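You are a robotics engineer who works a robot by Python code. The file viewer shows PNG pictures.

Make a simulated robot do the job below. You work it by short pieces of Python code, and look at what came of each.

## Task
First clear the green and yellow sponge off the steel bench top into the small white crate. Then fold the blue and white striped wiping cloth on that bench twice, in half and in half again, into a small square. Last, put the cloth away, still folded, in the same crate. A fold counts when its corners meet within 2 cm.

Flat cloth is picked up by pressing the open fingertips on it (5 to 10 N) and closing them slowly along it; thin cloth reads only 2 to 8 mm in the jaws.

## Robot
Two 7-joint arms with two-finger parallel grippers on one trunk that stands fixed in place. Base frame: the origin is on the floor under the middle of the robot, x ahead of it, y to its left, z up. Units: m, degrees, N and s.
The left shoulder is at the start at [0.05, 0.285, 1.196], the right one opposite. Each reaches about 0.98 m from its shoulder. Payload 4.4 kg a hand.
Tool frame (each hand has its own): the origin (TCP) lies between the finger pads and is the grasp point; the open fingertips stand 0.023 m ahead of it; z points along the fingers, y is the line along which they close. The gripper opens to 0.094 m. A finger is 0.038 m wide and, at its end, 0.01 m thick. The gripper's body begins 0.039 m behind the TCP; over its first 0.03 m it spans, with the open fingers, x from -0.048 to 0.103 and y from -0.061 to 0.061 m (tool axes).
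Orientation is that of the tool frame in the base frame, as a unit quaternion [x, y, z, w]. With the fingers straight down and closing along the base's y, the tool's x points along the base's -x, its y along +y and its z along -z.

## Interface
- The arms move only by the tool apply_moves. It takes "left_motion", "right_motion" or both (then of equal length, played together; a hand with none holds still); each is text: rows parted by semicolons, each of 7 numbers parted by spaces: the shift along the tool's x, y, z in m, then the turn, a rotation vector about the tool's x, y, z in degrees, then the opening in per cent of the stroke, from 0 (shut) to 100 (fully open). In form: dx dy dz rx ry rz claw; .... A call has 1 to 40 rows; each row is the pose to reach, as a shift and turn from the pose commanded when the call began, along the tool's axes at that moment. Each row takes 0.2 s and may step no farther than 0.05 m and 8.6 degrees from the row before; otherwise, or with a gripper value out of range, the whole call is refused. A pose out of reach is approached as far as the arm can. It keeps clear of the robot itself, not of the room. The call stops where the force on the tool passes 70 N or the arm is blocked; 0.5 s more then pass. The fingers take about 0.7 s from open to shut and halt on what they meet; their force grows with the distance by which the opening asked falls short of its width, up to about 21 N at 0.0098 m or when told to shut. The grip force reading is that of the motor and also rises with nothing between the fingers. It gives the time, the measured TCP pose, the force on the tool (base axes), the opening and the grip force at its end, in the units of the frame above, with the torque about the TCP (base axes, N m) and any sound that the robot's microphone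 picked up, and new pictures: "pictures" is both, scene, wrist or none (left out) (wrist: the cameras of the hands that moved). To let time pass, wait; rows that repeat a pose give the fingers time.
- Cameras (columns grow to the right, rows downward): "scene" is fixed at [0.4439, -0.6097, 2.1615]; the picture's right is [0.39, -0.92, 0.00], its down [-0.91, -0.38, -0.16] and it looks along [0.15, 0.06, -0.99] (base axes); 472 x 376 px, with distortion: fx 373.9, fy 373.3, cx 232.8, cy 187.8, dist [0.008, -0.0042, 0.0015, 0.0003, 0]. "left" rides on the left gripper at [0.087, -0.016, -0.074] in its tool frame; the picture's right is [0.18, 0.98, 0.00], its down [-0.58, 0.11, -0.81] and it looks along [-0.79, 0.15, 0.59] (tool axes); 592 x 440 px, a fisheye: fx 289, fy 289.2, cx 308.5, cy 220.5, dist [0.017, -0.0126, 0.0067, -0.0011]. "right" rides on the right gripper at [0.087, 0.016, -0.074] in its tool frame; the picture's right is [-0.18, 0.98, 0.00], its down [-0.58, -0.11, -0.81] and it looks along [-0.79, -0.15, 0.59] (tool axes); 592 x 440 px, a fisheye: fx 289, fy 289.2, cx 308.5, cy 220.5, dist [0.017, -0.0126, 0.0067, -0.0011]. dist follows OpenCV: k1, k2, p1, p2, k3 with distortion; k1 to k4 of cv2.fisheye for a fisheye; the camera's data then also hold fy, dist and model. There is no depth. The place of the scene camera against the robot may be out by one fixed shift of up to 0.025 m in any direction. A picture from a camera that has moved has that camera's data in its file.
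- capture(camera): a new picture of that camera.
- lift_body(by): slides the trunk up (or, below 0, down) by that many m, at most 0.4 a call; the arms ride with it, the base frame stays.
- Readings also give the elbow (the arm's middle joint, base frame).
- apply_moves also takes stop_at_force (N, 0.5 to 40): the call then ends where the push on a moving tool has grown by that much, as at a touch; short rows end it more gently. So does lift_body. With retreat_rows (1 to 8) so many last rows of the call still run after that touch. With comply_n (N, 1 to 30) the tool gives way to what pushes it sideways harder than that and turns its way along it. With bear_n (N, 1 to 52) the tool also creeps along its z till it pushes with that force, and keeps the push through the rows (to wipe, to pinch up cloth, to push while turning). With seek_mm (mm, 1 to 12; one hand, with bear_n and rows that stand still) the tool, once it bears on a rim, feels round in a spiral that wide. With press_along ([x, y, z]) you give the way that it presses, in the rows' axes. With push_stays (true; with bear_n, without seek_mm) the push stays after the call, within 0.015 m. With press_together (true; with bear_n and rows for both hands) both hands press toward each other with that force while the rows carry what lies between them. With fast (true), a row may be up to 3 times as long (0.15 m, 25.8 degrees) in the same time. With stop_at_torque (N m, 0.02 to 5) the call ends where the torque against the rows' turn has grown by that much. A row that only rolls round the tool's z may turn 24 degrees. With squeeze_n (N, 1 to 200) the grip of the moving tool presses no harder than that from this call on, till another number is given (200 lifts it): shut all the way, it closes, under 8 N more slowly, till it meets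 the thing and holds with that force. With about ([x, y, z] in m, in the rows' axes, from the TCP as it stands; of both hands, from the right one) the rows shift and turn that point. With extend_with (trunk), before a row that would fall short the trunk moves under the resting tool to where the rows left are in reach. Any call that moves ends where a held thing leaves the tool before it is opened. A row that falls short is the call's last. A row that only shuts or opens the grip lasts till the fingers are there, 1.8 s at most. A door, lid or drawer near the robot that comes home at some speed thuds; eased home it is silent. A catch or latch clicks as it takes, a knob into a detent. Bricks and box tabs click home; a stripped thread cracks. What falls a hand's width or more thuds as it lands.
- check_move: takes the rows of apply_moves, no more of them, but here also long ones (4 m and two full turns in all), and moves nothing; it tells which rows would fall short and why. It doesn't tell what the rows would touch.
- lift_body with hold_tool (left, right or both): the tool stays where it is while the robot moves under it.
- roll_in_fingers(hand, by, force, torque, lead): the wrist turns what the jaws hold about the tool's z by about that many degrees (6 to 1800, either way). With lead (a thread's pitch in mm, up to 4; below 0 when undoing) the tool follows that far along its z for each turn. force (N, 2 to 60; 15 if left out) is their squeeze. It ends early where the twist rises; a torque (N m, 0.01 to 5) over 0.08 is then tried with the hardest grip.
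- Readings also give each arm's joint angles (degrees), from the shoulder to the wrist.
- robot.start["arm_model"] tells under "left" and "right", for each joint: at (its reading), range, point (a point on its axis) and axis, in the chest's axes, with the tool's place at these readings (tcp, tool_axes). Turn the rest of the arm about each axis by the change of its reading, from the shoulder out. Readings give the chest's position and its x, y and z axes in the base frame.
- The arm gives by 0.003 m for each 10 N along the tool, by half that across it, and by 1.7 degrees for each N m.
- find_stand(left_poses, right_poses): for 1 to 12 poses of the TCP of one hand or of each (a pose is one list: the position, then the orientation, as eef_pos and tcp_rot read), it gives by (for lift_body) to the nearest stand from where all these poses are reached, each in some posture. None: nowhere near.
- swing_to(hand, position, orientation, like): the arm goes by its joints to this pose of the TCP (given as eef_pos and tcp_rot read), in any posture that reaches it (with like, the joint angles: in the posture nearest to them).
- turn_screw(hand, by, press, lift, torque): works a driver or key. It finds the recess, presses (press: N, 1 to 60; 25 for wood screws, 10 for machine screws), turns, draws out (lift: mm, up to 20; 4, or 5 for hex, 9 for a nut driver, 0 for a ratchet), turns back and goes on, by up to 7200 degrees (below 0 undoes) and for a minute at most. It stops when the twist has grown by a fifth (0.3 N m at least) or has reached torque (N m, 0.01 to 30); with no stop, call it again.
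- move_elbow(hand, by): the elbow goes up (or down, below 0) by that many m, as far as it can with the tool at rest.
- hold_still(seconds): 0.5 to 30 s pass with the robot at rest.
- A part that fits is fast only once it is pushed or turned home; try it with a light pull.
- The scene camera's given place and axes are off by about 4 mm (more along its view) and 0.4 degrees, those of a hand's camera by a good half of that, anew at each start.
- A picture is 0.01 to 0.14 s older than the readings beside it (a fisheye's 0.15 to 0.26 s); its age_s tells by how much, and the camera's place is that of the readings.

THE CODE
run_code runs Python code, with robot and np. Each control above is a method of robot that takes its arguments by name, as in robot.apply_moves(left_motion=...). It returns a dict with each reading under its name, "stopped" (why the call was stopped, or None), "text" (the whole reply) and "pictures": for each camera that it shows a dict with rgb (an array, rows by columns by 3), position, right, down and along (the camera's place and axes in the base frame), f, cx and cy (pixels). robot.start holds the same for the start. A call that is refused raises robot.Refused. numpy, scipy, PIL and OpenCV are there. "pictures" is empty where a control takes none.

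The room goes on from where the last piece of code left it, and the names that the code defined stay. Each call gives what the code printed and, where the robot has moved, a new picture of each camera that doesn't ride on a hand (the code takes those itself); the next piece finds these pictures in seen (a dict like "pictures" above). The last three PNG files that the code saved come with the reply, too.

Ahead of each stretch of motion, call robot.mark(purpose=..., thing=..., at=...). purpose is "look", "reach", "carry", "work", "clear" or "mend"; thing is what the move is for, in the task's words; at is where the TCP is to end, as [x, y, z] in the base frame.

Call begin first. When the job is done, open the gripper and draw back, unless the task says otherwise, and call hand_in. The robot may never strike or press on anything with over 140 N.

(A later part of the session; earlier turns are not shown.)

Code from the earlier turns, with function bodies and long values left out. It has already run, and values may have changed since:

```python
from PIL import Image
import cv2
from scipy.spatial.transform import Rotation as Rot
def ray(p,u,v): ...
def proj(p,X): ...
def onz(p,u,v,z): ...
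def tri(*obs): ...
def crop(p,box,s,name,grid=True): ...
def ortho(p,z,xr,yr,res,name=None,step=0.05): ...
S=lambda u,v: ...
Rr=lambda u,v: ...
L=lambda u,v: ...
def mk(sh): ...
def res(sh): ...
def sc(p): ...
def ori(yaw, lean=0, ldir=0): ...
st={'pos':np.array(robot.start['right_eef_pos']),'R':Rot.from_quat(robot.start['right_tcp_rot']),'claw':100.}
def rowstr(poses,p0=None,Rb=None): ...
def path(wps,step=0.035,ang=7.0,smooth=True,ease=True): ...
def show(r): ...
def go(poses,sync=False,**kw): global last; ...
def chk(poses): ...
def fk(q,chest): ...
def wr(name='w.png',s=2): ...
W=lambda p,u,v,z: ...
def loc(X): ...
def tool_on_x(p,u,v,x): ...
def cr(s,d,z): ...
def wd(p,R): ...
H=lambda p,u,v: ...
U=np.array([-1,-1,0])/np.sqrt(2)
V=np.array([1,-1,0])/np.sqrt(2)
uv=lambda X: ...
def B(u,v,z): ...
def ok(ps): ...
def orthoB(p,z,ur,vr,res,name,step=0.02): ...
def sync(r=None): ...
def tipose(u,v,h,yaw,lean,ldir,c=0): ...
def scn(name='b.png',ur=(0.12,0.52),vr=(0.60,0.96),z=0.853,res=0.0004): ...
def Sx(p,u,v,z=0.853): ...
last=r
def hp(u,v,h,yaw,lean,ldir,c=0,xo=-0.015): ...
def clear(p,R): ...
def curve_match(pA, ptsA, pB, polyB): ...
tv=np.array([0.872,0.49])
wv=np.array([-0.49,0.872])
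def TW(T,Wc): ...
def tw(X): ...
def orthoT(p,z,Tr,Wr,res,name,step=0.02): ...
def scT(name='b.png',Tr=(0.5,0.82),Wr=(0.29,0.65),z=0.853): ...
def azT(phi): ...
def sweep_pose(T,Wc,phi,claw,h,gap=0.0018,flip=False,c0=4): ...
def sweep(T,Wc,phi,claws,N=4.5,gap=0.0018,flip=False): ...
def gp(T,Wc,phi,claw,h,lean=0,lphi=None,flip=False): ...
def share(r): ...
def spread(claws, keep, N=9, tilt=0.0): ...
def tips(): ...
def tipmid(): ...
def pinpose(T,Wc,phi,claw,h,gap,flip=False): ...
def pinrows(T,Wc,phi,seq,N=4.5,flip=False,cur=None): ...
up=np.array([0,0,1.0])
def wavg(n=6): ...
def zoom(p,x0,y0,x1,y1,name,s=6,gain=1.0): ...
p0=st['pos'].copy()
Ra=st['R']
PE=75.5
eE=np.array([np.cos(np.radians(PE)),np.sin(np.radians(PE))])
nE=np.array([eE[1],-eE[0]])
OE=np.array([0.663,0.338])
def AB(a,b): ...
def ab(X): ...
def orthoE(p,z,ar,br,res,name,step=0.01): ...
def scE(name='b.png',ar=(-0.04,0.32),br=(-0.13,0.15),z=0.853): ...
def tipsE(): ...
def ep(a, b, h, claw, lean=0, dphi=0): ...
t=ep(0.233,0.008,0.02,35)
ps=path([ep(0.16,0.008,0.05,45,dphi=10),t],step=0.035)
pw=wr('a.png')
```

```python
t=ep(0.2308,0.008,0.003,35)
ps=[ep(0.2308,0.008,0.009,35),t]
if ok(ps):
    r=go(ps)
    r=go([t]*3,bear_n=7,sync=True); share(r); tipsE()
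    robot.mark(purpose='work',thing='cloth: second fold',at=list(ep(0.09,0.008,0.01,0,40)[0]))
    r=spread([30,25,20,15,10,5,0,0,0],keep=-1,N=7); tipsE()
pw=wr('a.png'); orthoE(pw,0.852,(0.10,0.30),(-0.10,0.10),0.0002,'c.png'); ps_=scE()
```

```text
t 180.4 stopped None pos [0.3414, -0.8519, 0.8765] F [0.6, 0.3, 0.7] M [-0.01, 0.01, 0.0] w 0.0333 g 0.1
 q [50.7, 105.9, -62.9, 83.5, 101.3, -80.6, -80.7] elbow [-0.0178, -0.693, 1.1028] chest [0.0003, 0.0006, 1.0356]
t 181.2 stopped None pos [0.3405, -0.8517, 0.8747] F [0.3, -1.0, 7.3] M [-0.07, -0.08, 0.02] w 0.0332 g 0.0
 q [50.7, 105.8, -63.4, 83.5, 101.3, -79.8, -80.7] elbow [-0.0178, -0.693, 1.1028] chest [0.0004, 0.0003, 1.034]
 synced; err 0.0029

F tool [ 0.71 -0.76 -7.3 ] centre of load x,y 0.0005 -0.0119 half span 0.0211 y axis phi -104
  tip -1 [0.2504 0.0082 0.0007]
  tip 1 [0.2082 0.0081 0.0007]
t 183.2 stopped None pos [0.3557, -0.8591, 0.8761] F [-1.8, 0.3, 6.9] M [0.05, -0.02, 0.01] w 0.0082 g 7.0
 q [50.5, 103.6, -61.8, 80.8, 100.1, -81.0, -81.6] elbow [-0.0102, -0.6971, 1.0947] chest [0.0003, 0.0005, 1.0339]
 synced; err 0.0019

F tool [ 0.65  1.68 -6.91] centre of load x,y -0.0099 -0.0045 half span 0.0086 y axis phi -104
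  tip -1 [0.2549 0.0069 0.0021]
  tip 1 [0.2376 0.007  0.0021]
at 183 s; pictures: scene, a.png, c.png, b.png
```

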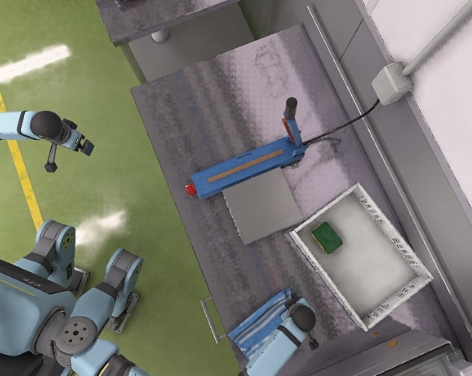

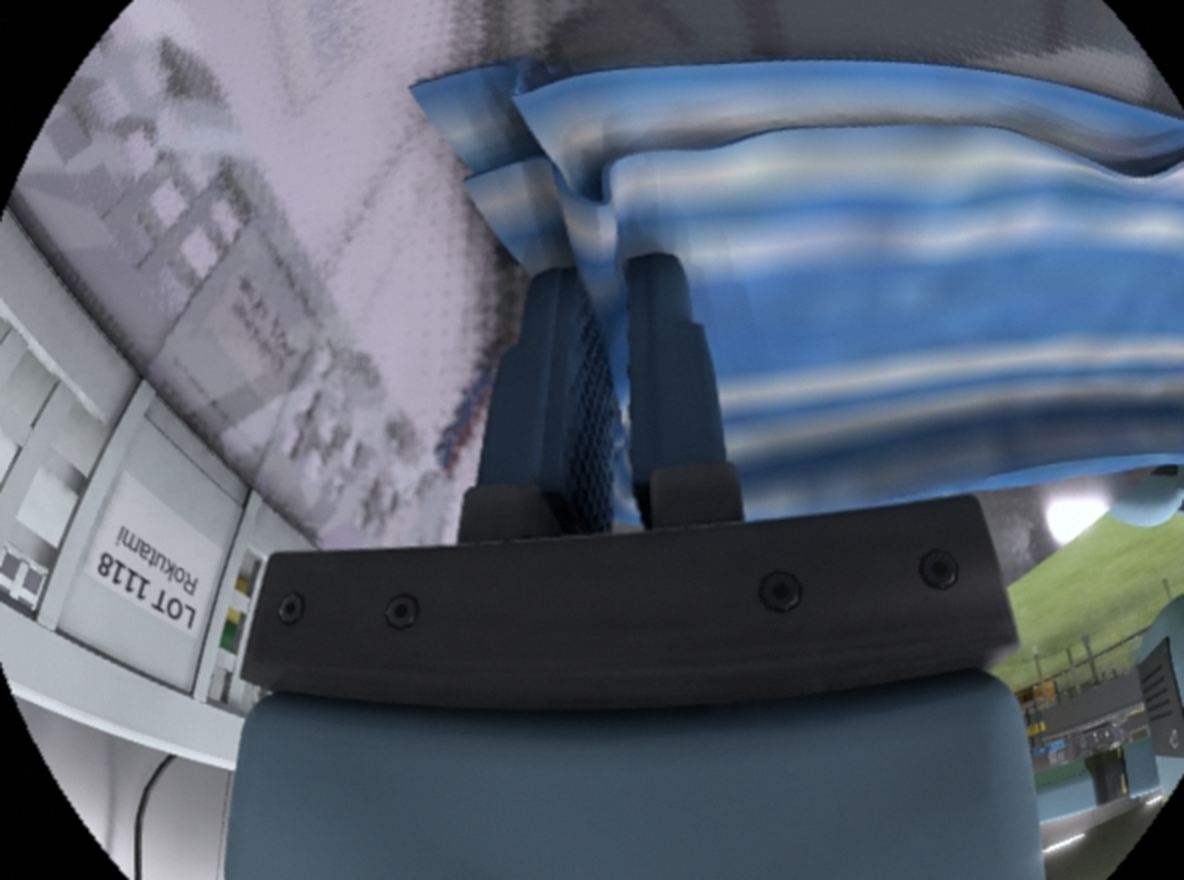

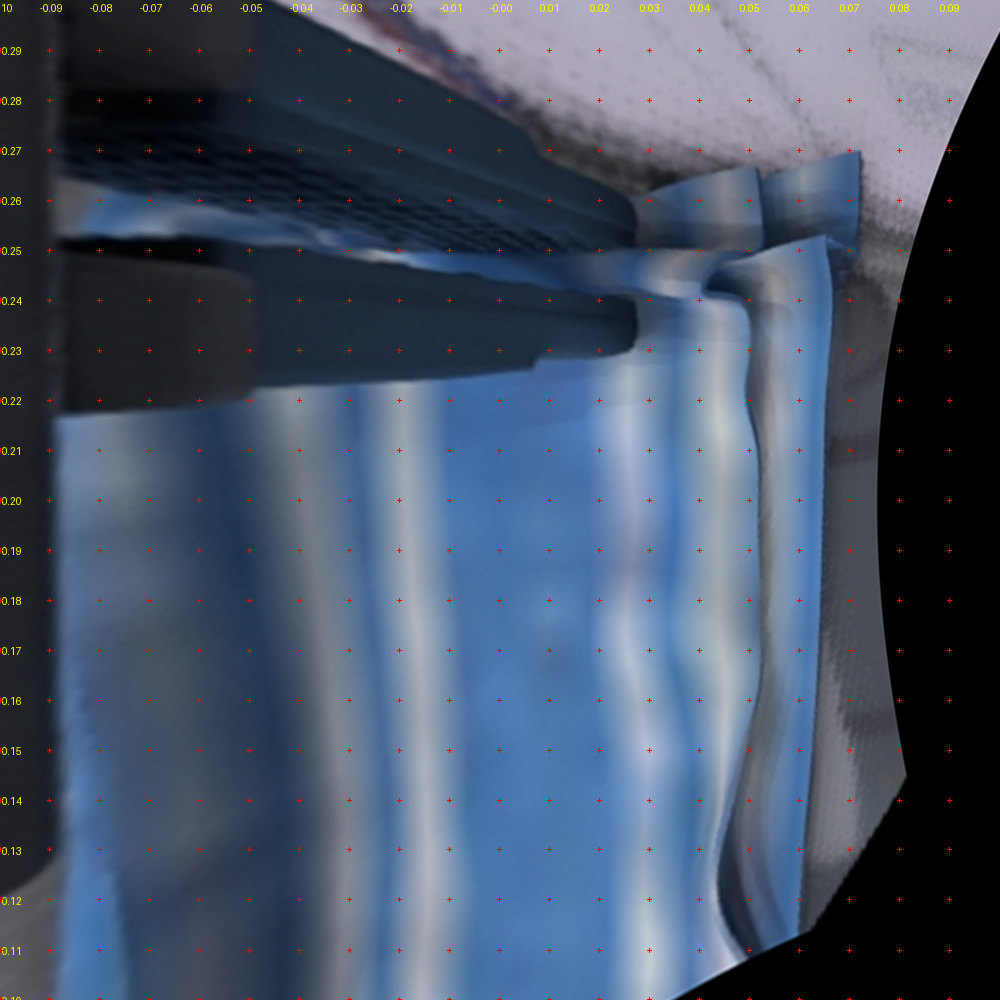

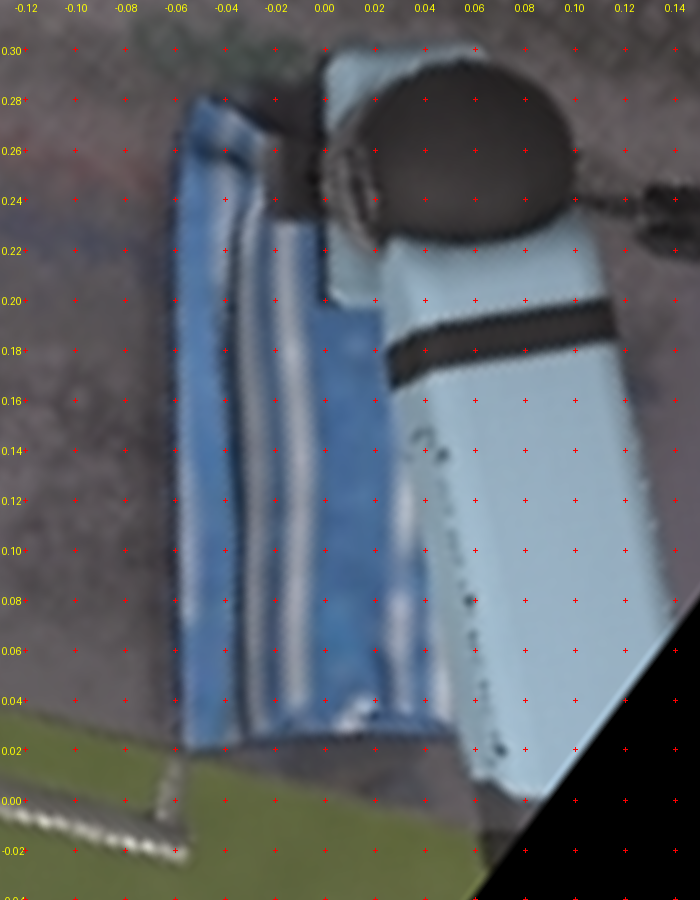

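```python
wps=[ep(0.262,0.007,0.005,0),ep(0.271,0.007,0.008,0),ep(0.262,0.007,0.030,0),ep(0.232,0.007,0.062,0,4),ep(0.190,0.007,0.084,0,12)]
ps=path(wps,step=0.014)
print(len(ps))
if ok(ps): r=go(ps); tipsE()
pw=wr('a.png'); orthoE(pw,0.852,(0.02,0.26),(-0.10,0.10),0.00025,'c.png'); ps_=scE()
```

```text
12
t 186.1 stopped None pos [0.3037, -0.8303, 0.9533] F [0.2, 0.3, -0.5] M [-0.03, -0.05, -0.05] w 0.0079 g 5.5
 q [56.9, 117.7, -63.4, 95.7, 102.1, -74.2, -78.4] elbow [-0.095, -0.664, 1.1408] chest [0.0006, -0.0006, 1.0356]
  tip -1 [0.1995 0.0082 0.0814]
  tip 1 [0.183  0.0081 0.0781]
at 186 s; pictures: scene, a.png, c.png, b.png
```

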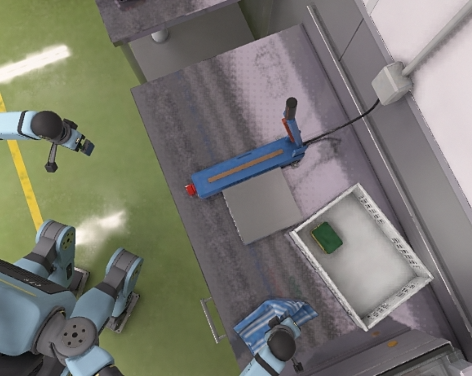

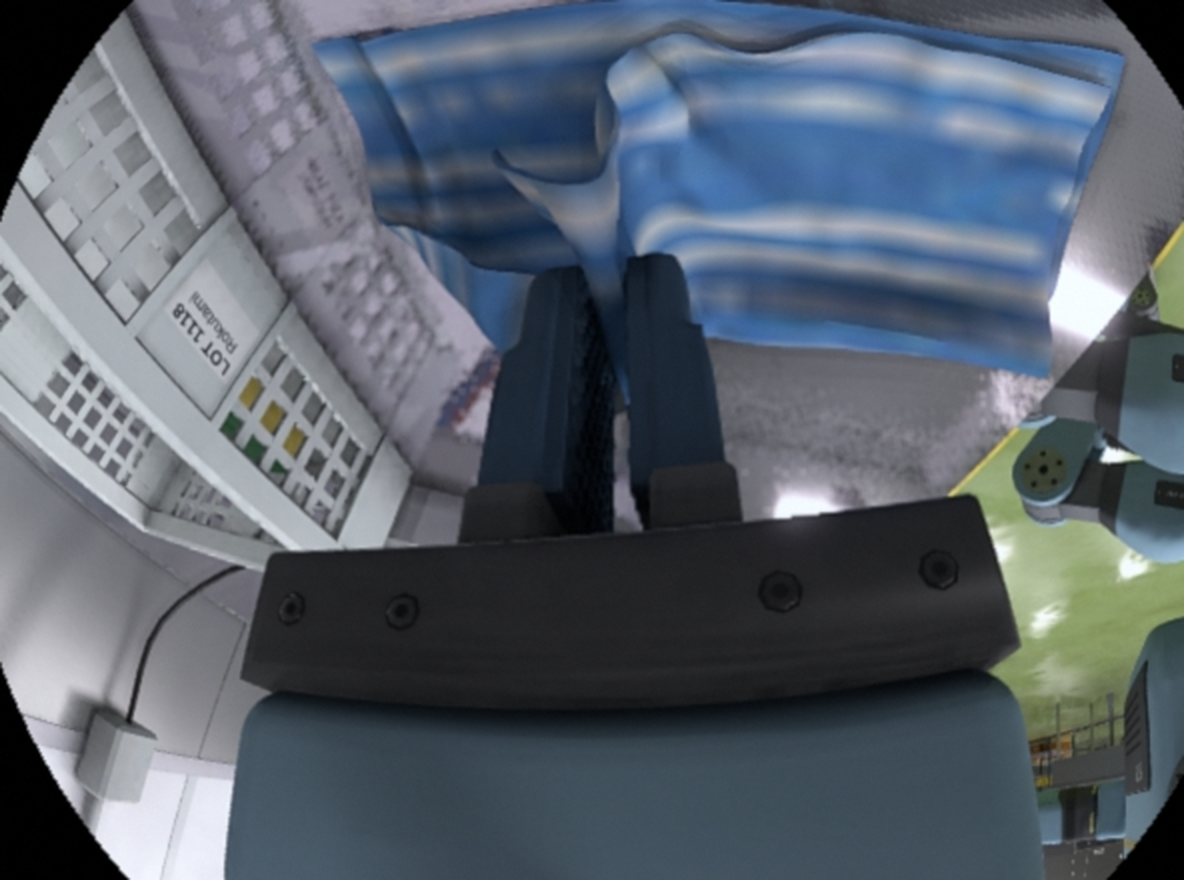

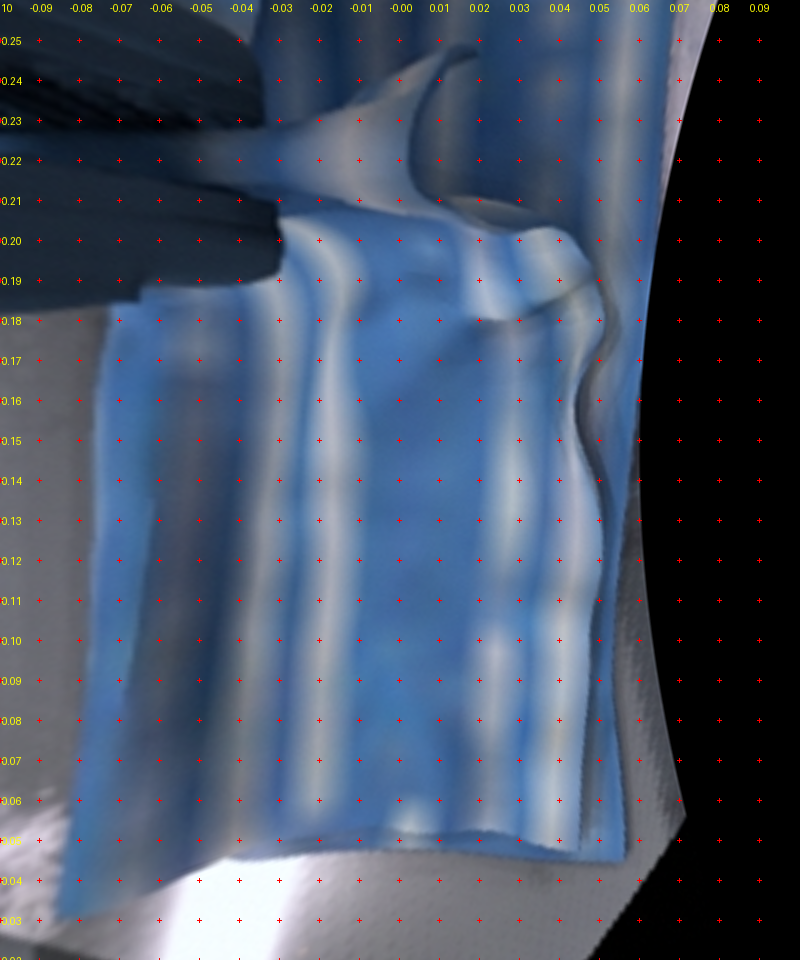

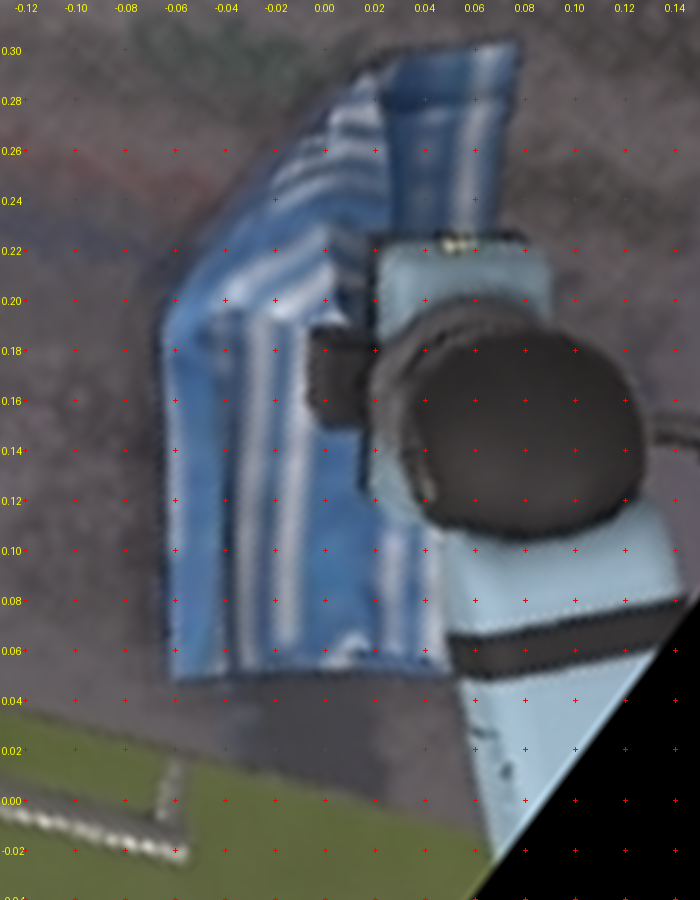

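```python
print(last['text'])
pa=wavg(); zoom(pa,280,0,800,420,'a.png',4,1.4)
p=robot.capture(camera='scene')['pictures']['scene']
im=Image.fromarray(p['rgb'][280:376,220:340]); im.resize((960,768),Image.LANCZOS).save('b.png')
```

```text
time_s: 186.1
left_eef_pos: [0.575, -0.014, 1.0423]
left_tcp_rot: [0.0, 1.0, 0.0, 0.0]
left_wrist_force: [-0.4, 0.2, 0.3]
left_moment: [0.02, 0.02, -0.04]
left_width: 0.0941
left_grip_force: 0.0
left_joint angles: [88.7, 8.9, -64.4, 85.9, 86.7, -115.2, 75.9]
left_elbow: [0.4678, 0.3309, 1.0354]
right_eef_pos: [0.3037, -0.8303, 0.9533]
right_tcp_rot: [-0.496, 0.863, -0.086, 0.048]
right_wrist_force: [0.2, 0.3, -0.5]
right_moment: [-0.03, -0.05, -0.05]
right_width: 0.0079
right_grip_force: 5.5
right_joint angles: [56.9, 117.7, -63.4, 95.7, 102.1, -74.2, -78.4]
right_elbow: [-0.095, -0.664, 1.1408]
right joints allow a turn about the tool's z of: [280.0, -90.0]
trunk travel left (down, up): [-0.115, 0.449]
chest position: [0.0006, -0.0006, 1.0356]
chest axes: [[1.0, -0.0001, -0.0001], [0.0001, 1.0, 0.0], [0.0001, 0.0, 1.0]]
at 186 s; pictures: a.png, b.png
```

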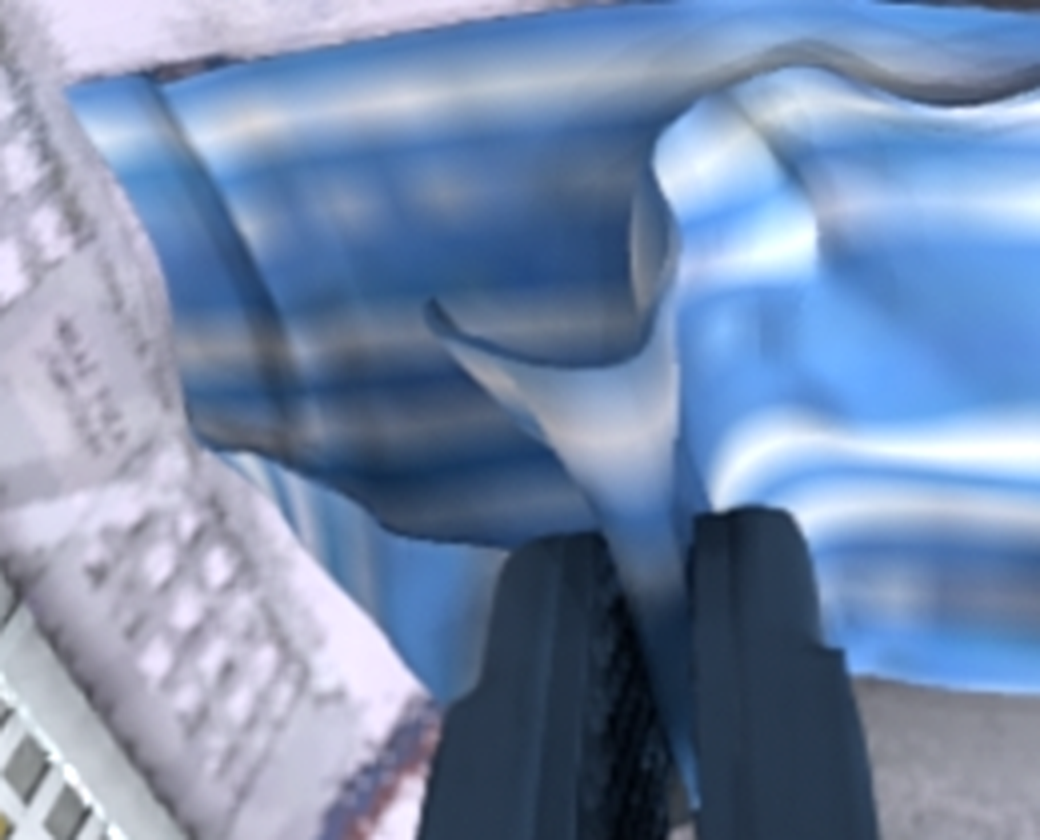

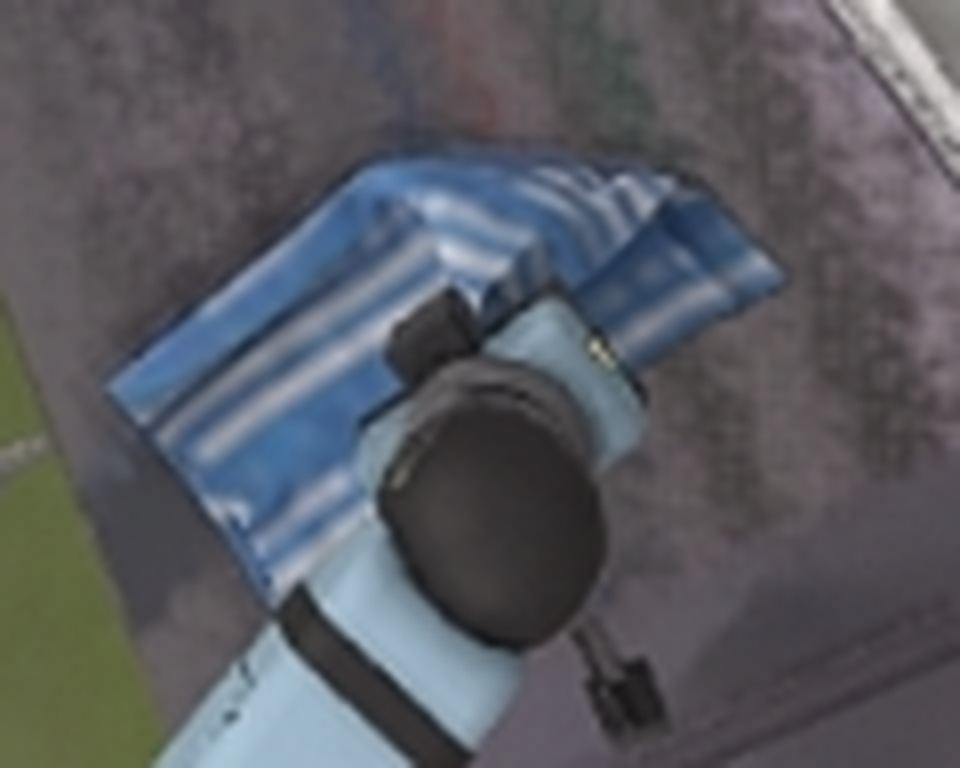

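```python
for q in [(405,109),(452,104),(500,97),(314,45)]: print(ab(W(pw,*q,0.8515)))
robot.mark(purpose='mend',thing='cloth: lay the upper layer back with the corners together',at=list(ep(0.265,0.028,0.004,0)[0]))
wps=[ep(0.220,-0.022,0.087,0,12),ep(0.243,-0.048,0.072,0,12)]
ps=path(wps,step=0.014)
if ok(ps): r=go(ps); tipsE()
pw=wr('a.png'); orthoE(pw,0.852,(0.04,0.34),(-0.12,0.10),0.0003,'c.png',0.02); ps_=scE(ar=(0.0,0.36))
```

```text
[0.2753 0.0415 0.0005]
[0.2569 0.0393 0.0005]
[0.2393 0.0382 0.0005]
[0.3005 0.0758 0.0005]
t 187.9 stopped None pos [0.3766, -0.8092, 0.9416] F [1.0, 0.6, -0.4] M [0.02, 0.04, 0.0] w 0.0079 g 5.6
 q [53.2, 108.6, -56.6, 93.2, 96.9, -76.5, -71.5] elbow [-0.0402, -0.6859, 1.1142] chest [0.0005, -0.0006, 1.0356]
  tip -1 [ 0.252  -0.0467  0.0698]
  tip 1 [ 0.2356 -0.0467  0.0664]
at 188 s; pictures: scene, a.png, c.png, b.png
```

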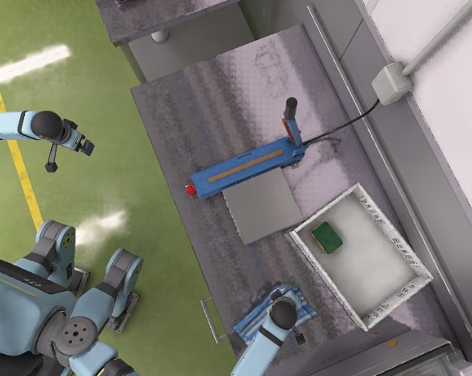

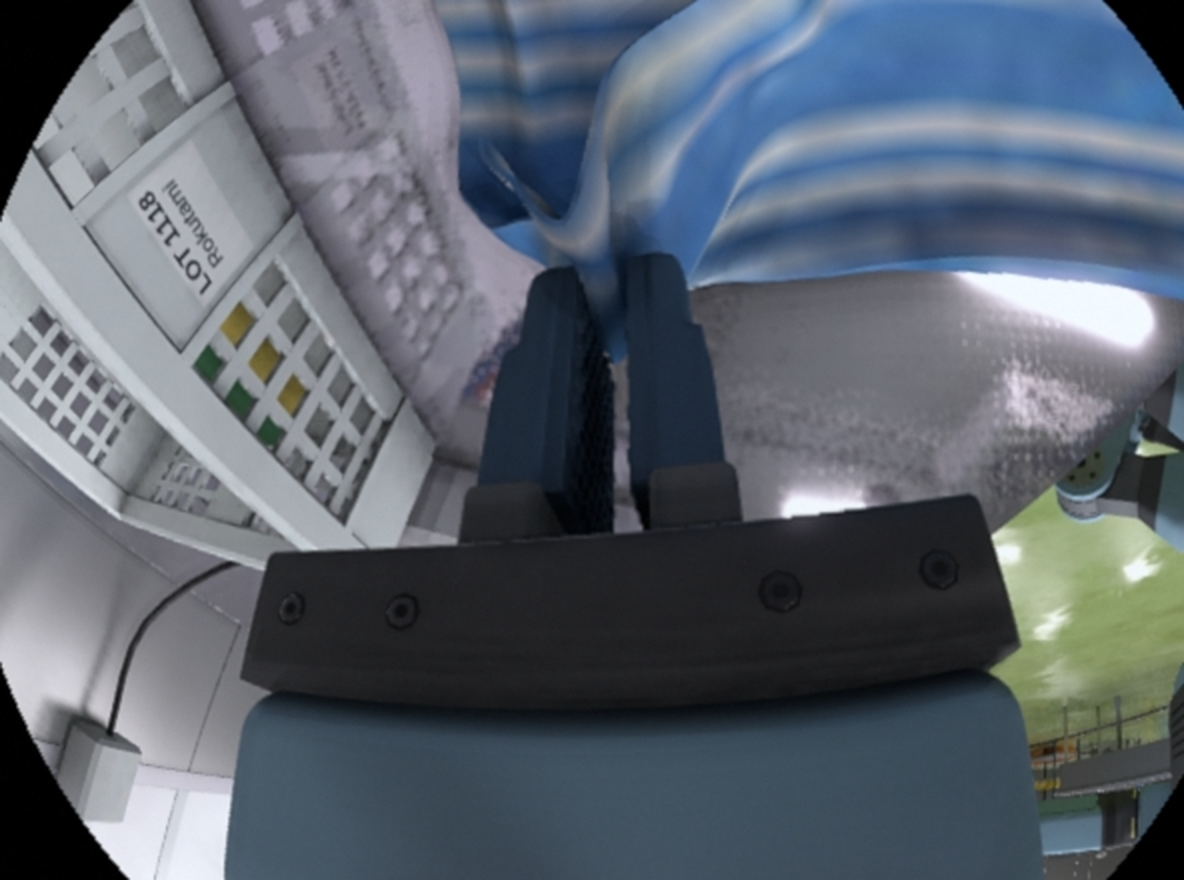

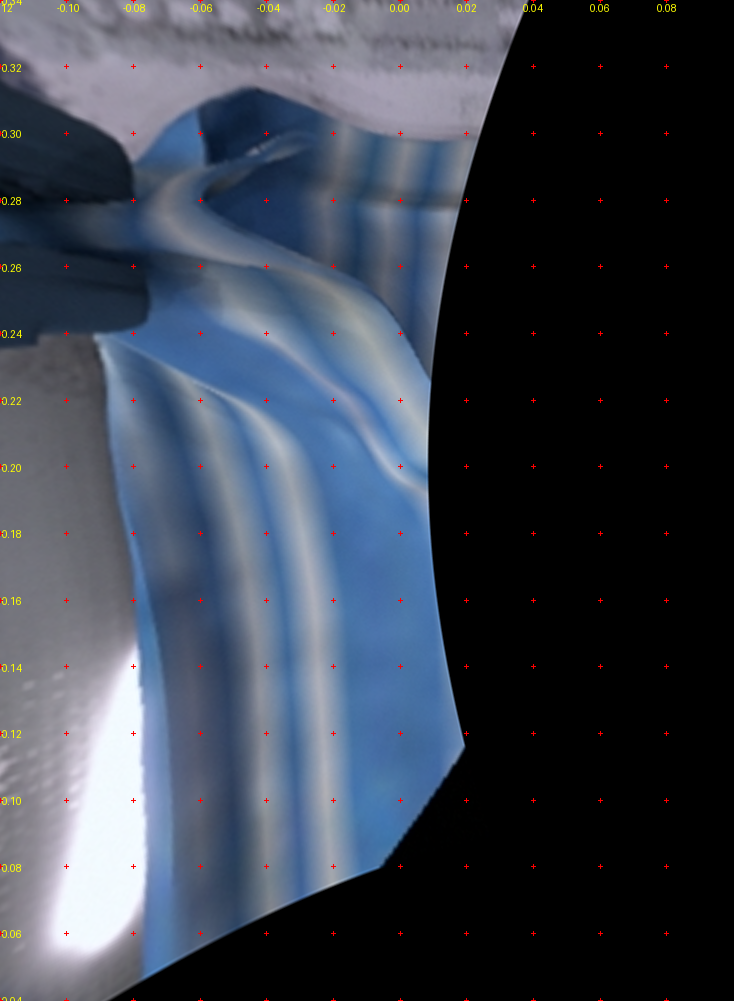

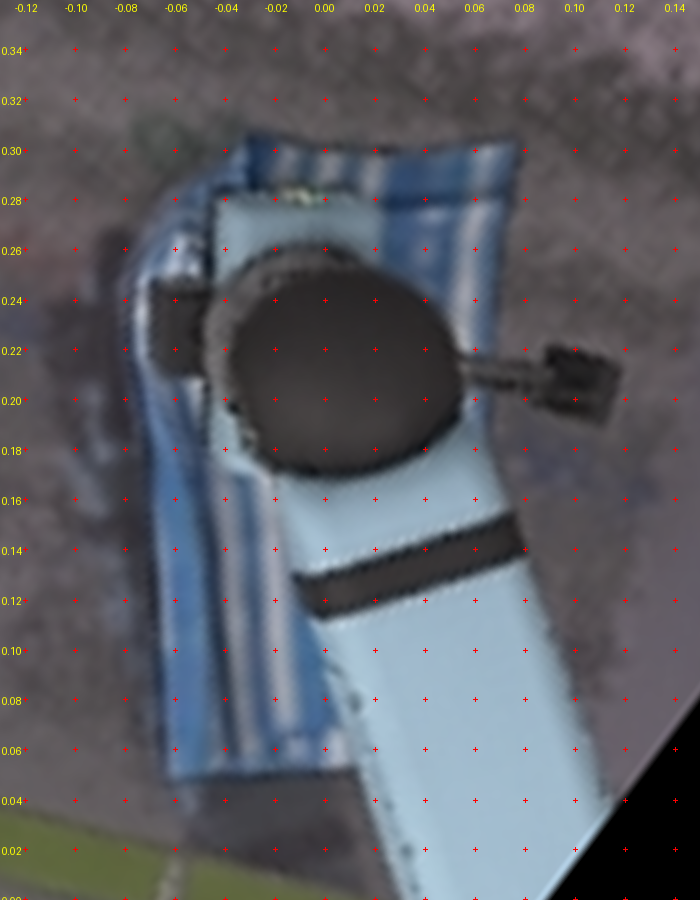

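```python
wps=[ep(0.257,-0.036,0.062,0,12),ep(0.263,-0.006,0.043,0,10),ep(0.265,0.016,0.022,0,8)]
ps=path(wps,step=0.012)
if ok(ps): r=go(ps); tipsE()
pw=wr('a.png'); orthoE(pw,0.852,(0.04,0.34),(-0.12,0.10),0.0003,'c.png',0.02); ps_=scE(ar=(0.0,0.36))
```

```text
t 190.2 stopped None pos [0.3633, -0.8764, 0.8919] F [-0.2, -0.5, -0.2] M [0.0, 0.02, -0.03] w 0.0079 g 5.9
 q [51.2, 104.8, -61.1, 80.6, 99.6, -75.1, -81.8] elbow [-0.015, -0.6955, 1.0995] chest [0.0005, -0.0006, 1.0356]
  tip -1 [0.2729 0.018  0.0192]
  tip 1 [0.2561 0.0179 0.017 ]
at 190 s; pictures: scene, a.png, c.png, b.png
```

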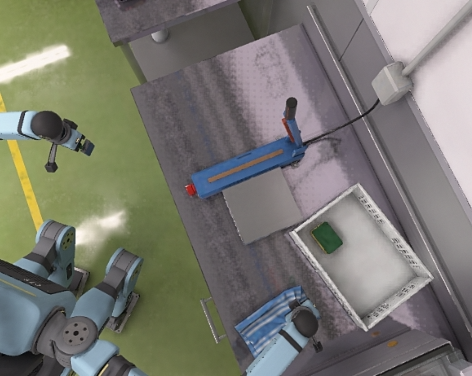

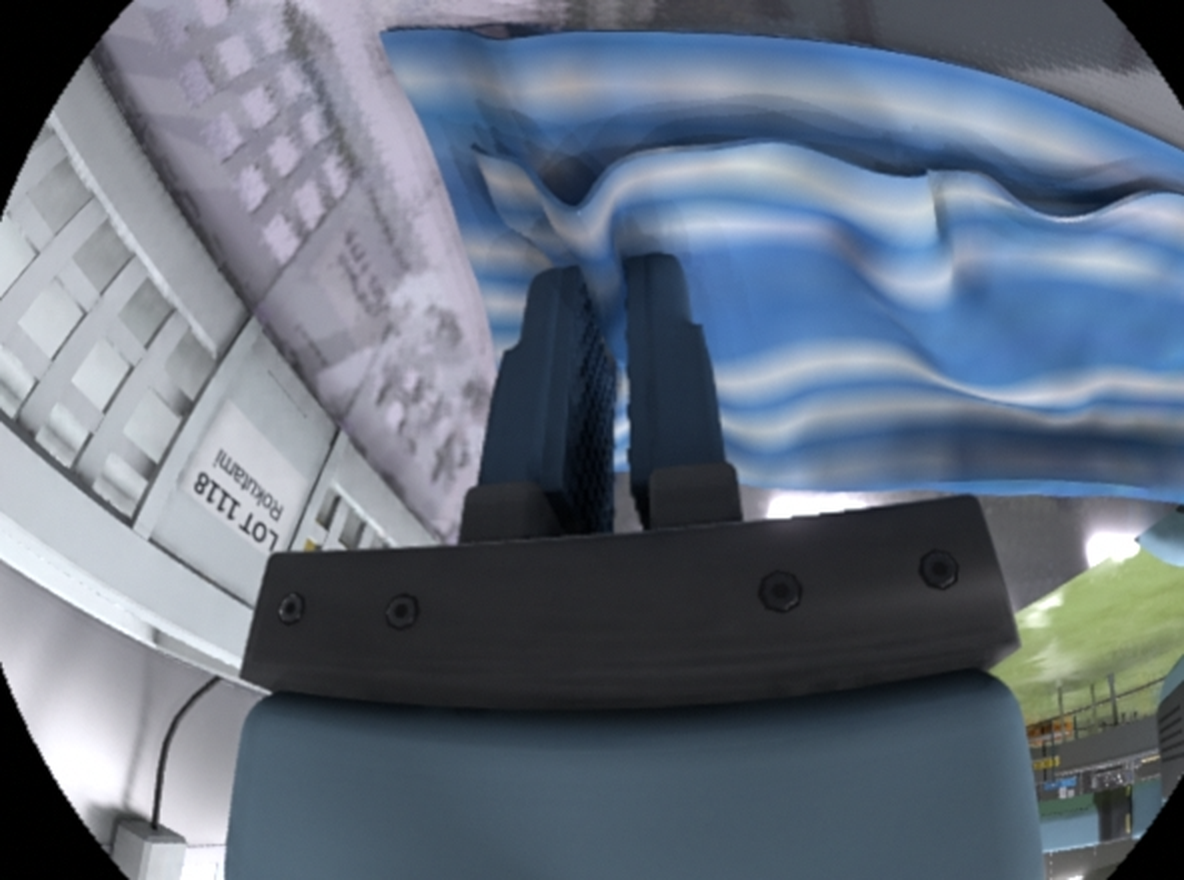

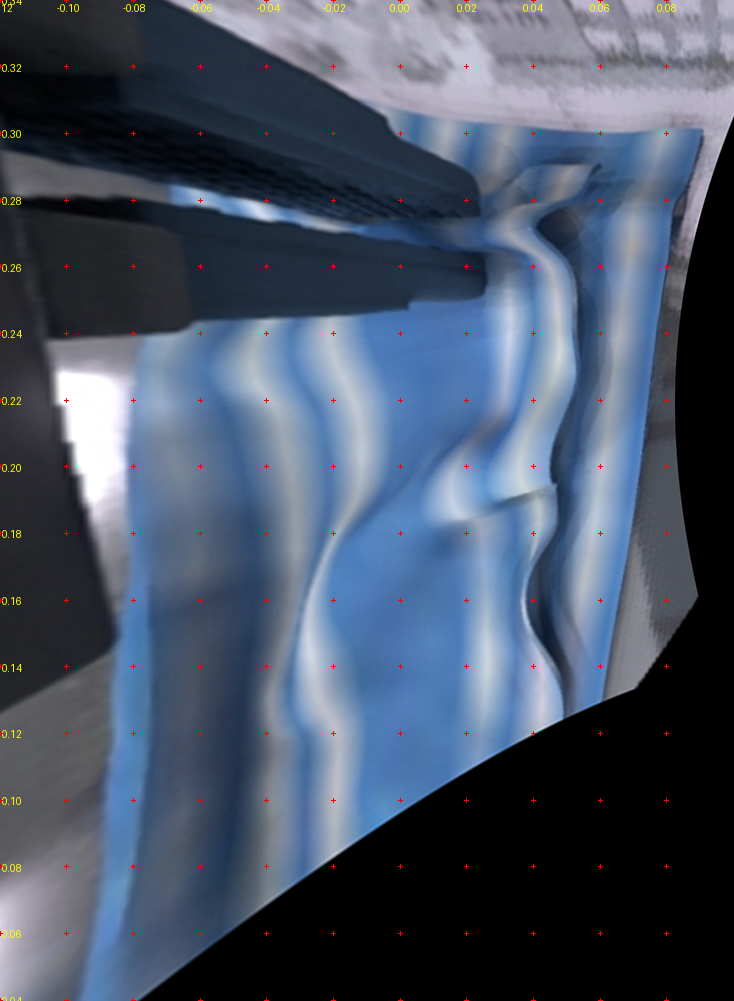

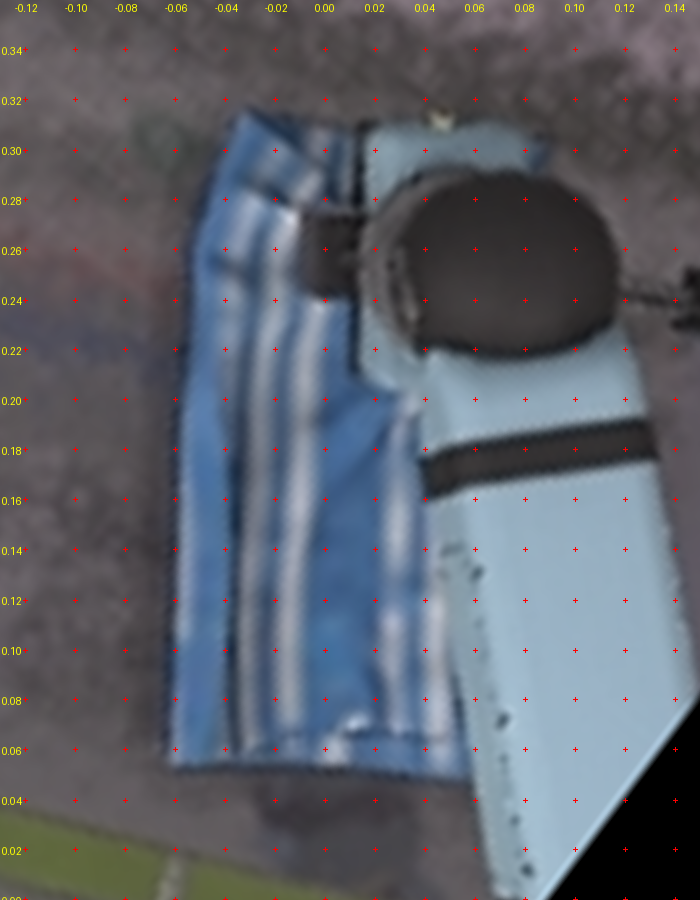

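```python
wps=[ep(0.268,0.028,0.022,0,8,-3),ep(0.268,0.040,0.014,0,6,-6)]
ps=path(wps,step=0.008)
if ok(ps): r=go(ps); tipsE()
pw=wr('a.png'); orthoE(pw,0.852,(0.10,0.34),(-0.08,0.13),0.00025,'c.png',0.02); ps_=scE(ar=(0.0,0.36))
```

```text
t 191.5 stopped None pos [0.355, -0.8993, 0.8836] F [0.0, -0.7, 0.5] M [0.0, 0.0, 0.01] w 0.0079 g 5.4
 q [50.3, 103.4, -61.2, 75.6, 100.3, -77.0, -79.7] elbow [-0.0029, -0.6971, 1.0959] chest [0.0005, -0.0006, 1.0356]
  tip -1 [0.2764 0.0429 0.0105]
  tip 1 [0.2596 0.0411 0.0089]
at 192 s; pictures: scene, a.png, c.png, b.png
```

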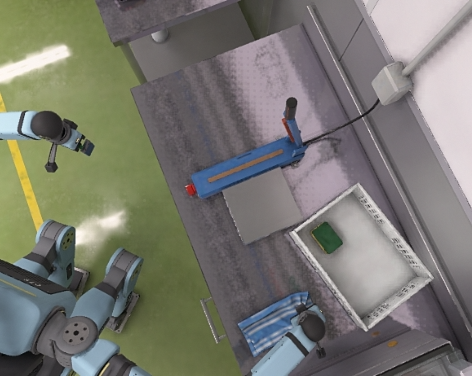

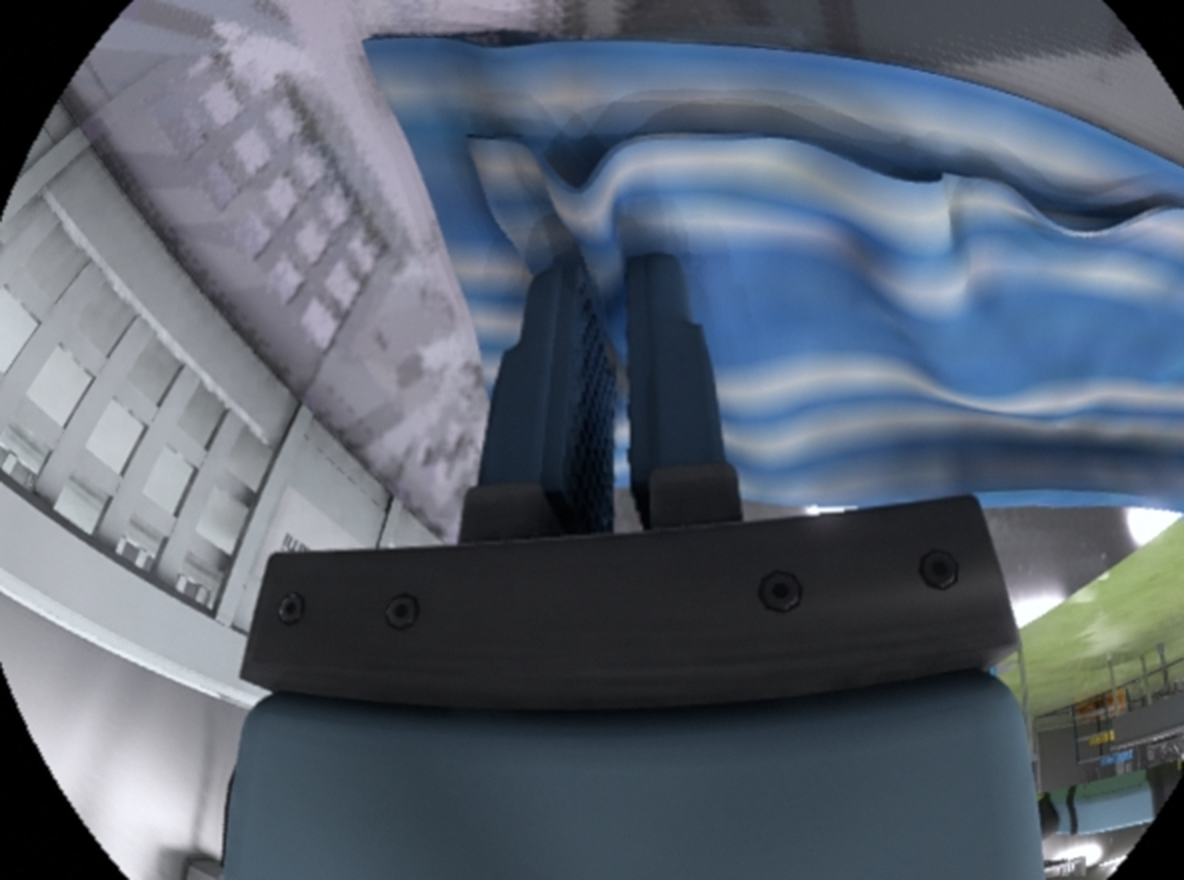

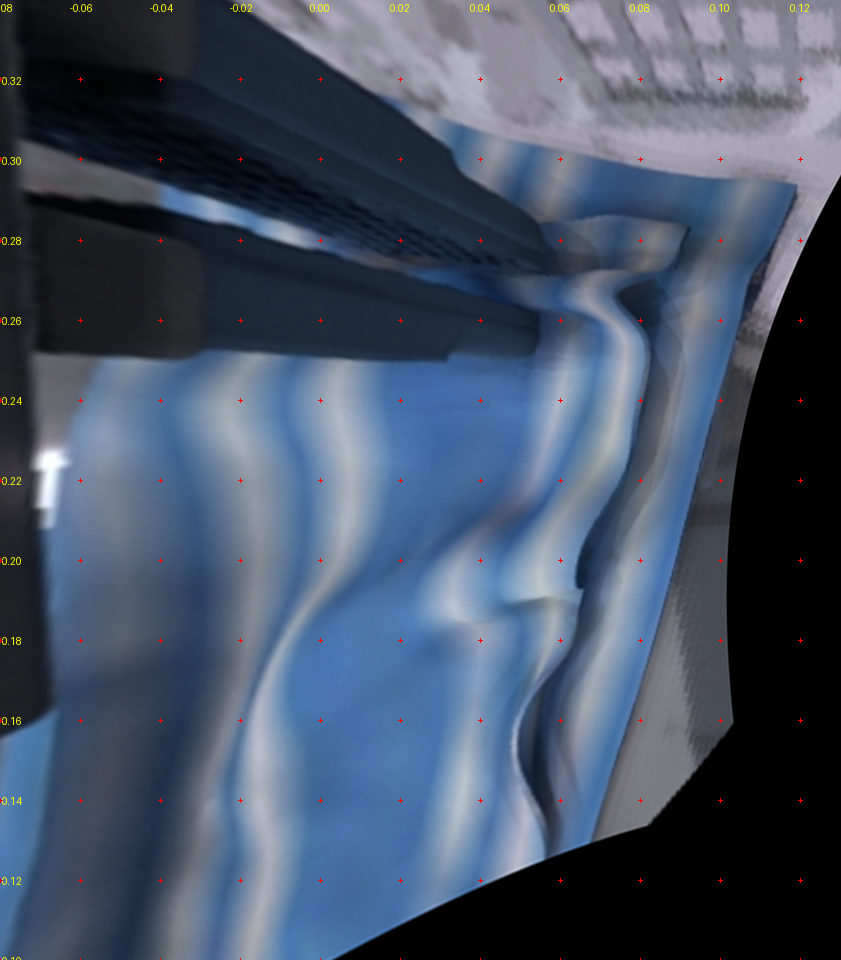

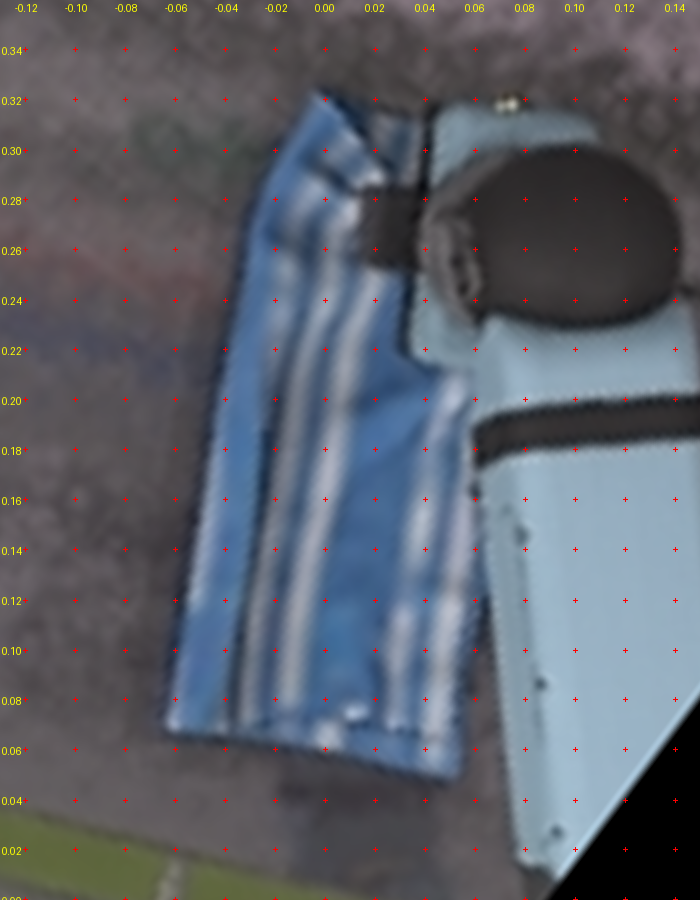

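```python
t=ep(0.2655,0.044,0.004,0,0.3,-15)
ps=path([t],step=0.006,ang=4)
if ok(ps):
    r=go(ps)
    r=go([t]*3,bear_n=7,sync=True); share(r); tipsE()
pw=wr('a.png'); orthoE(pw,0.852,(0.10,0.34),(-0.08,0.13),0.00025,'c.png',0.02)
```

```text
t 192.7 stopped None pos [0.3538, -0.9018, 0.8769] F [0.9, -0.9, 5.3] M [0.05, -0.05, -0.01] w 0.0081 g 6.5
 q [49.0, 100.8, -59.4, 71.8, 100.0, -82.9, -72.2] elbow [0.0121, -0.7038, 1.0846] chest [-0.0005, 0.0005, 1.0365]
t 193.5 stopped None pos [0.3541, -0.9021, 0.8766] F [0.3, 1.8, 6.8] M [0.1, -0.04, 0.0] w 0.0082 g 6.0
 q [49.0, 100.7, -59.3, 71.6, 100.0, -83.0, -72.3] elbow [0.0105, -0.7025, 1.0829] chest [-0.0005, 0.0005, 1.0364]
 synced; err 0.0017

F tool [-1.5   1.06 -6.8 ] centre of load x,y -0.0094 0.0028 half span 0.0086 y axis phi -120
  tip -1 [0.2747 0.0471 0.0026]
  tip 1 [0.2582 0.0425 0.0026]
at 194 s; pictures: scene, a.png, c.png
```

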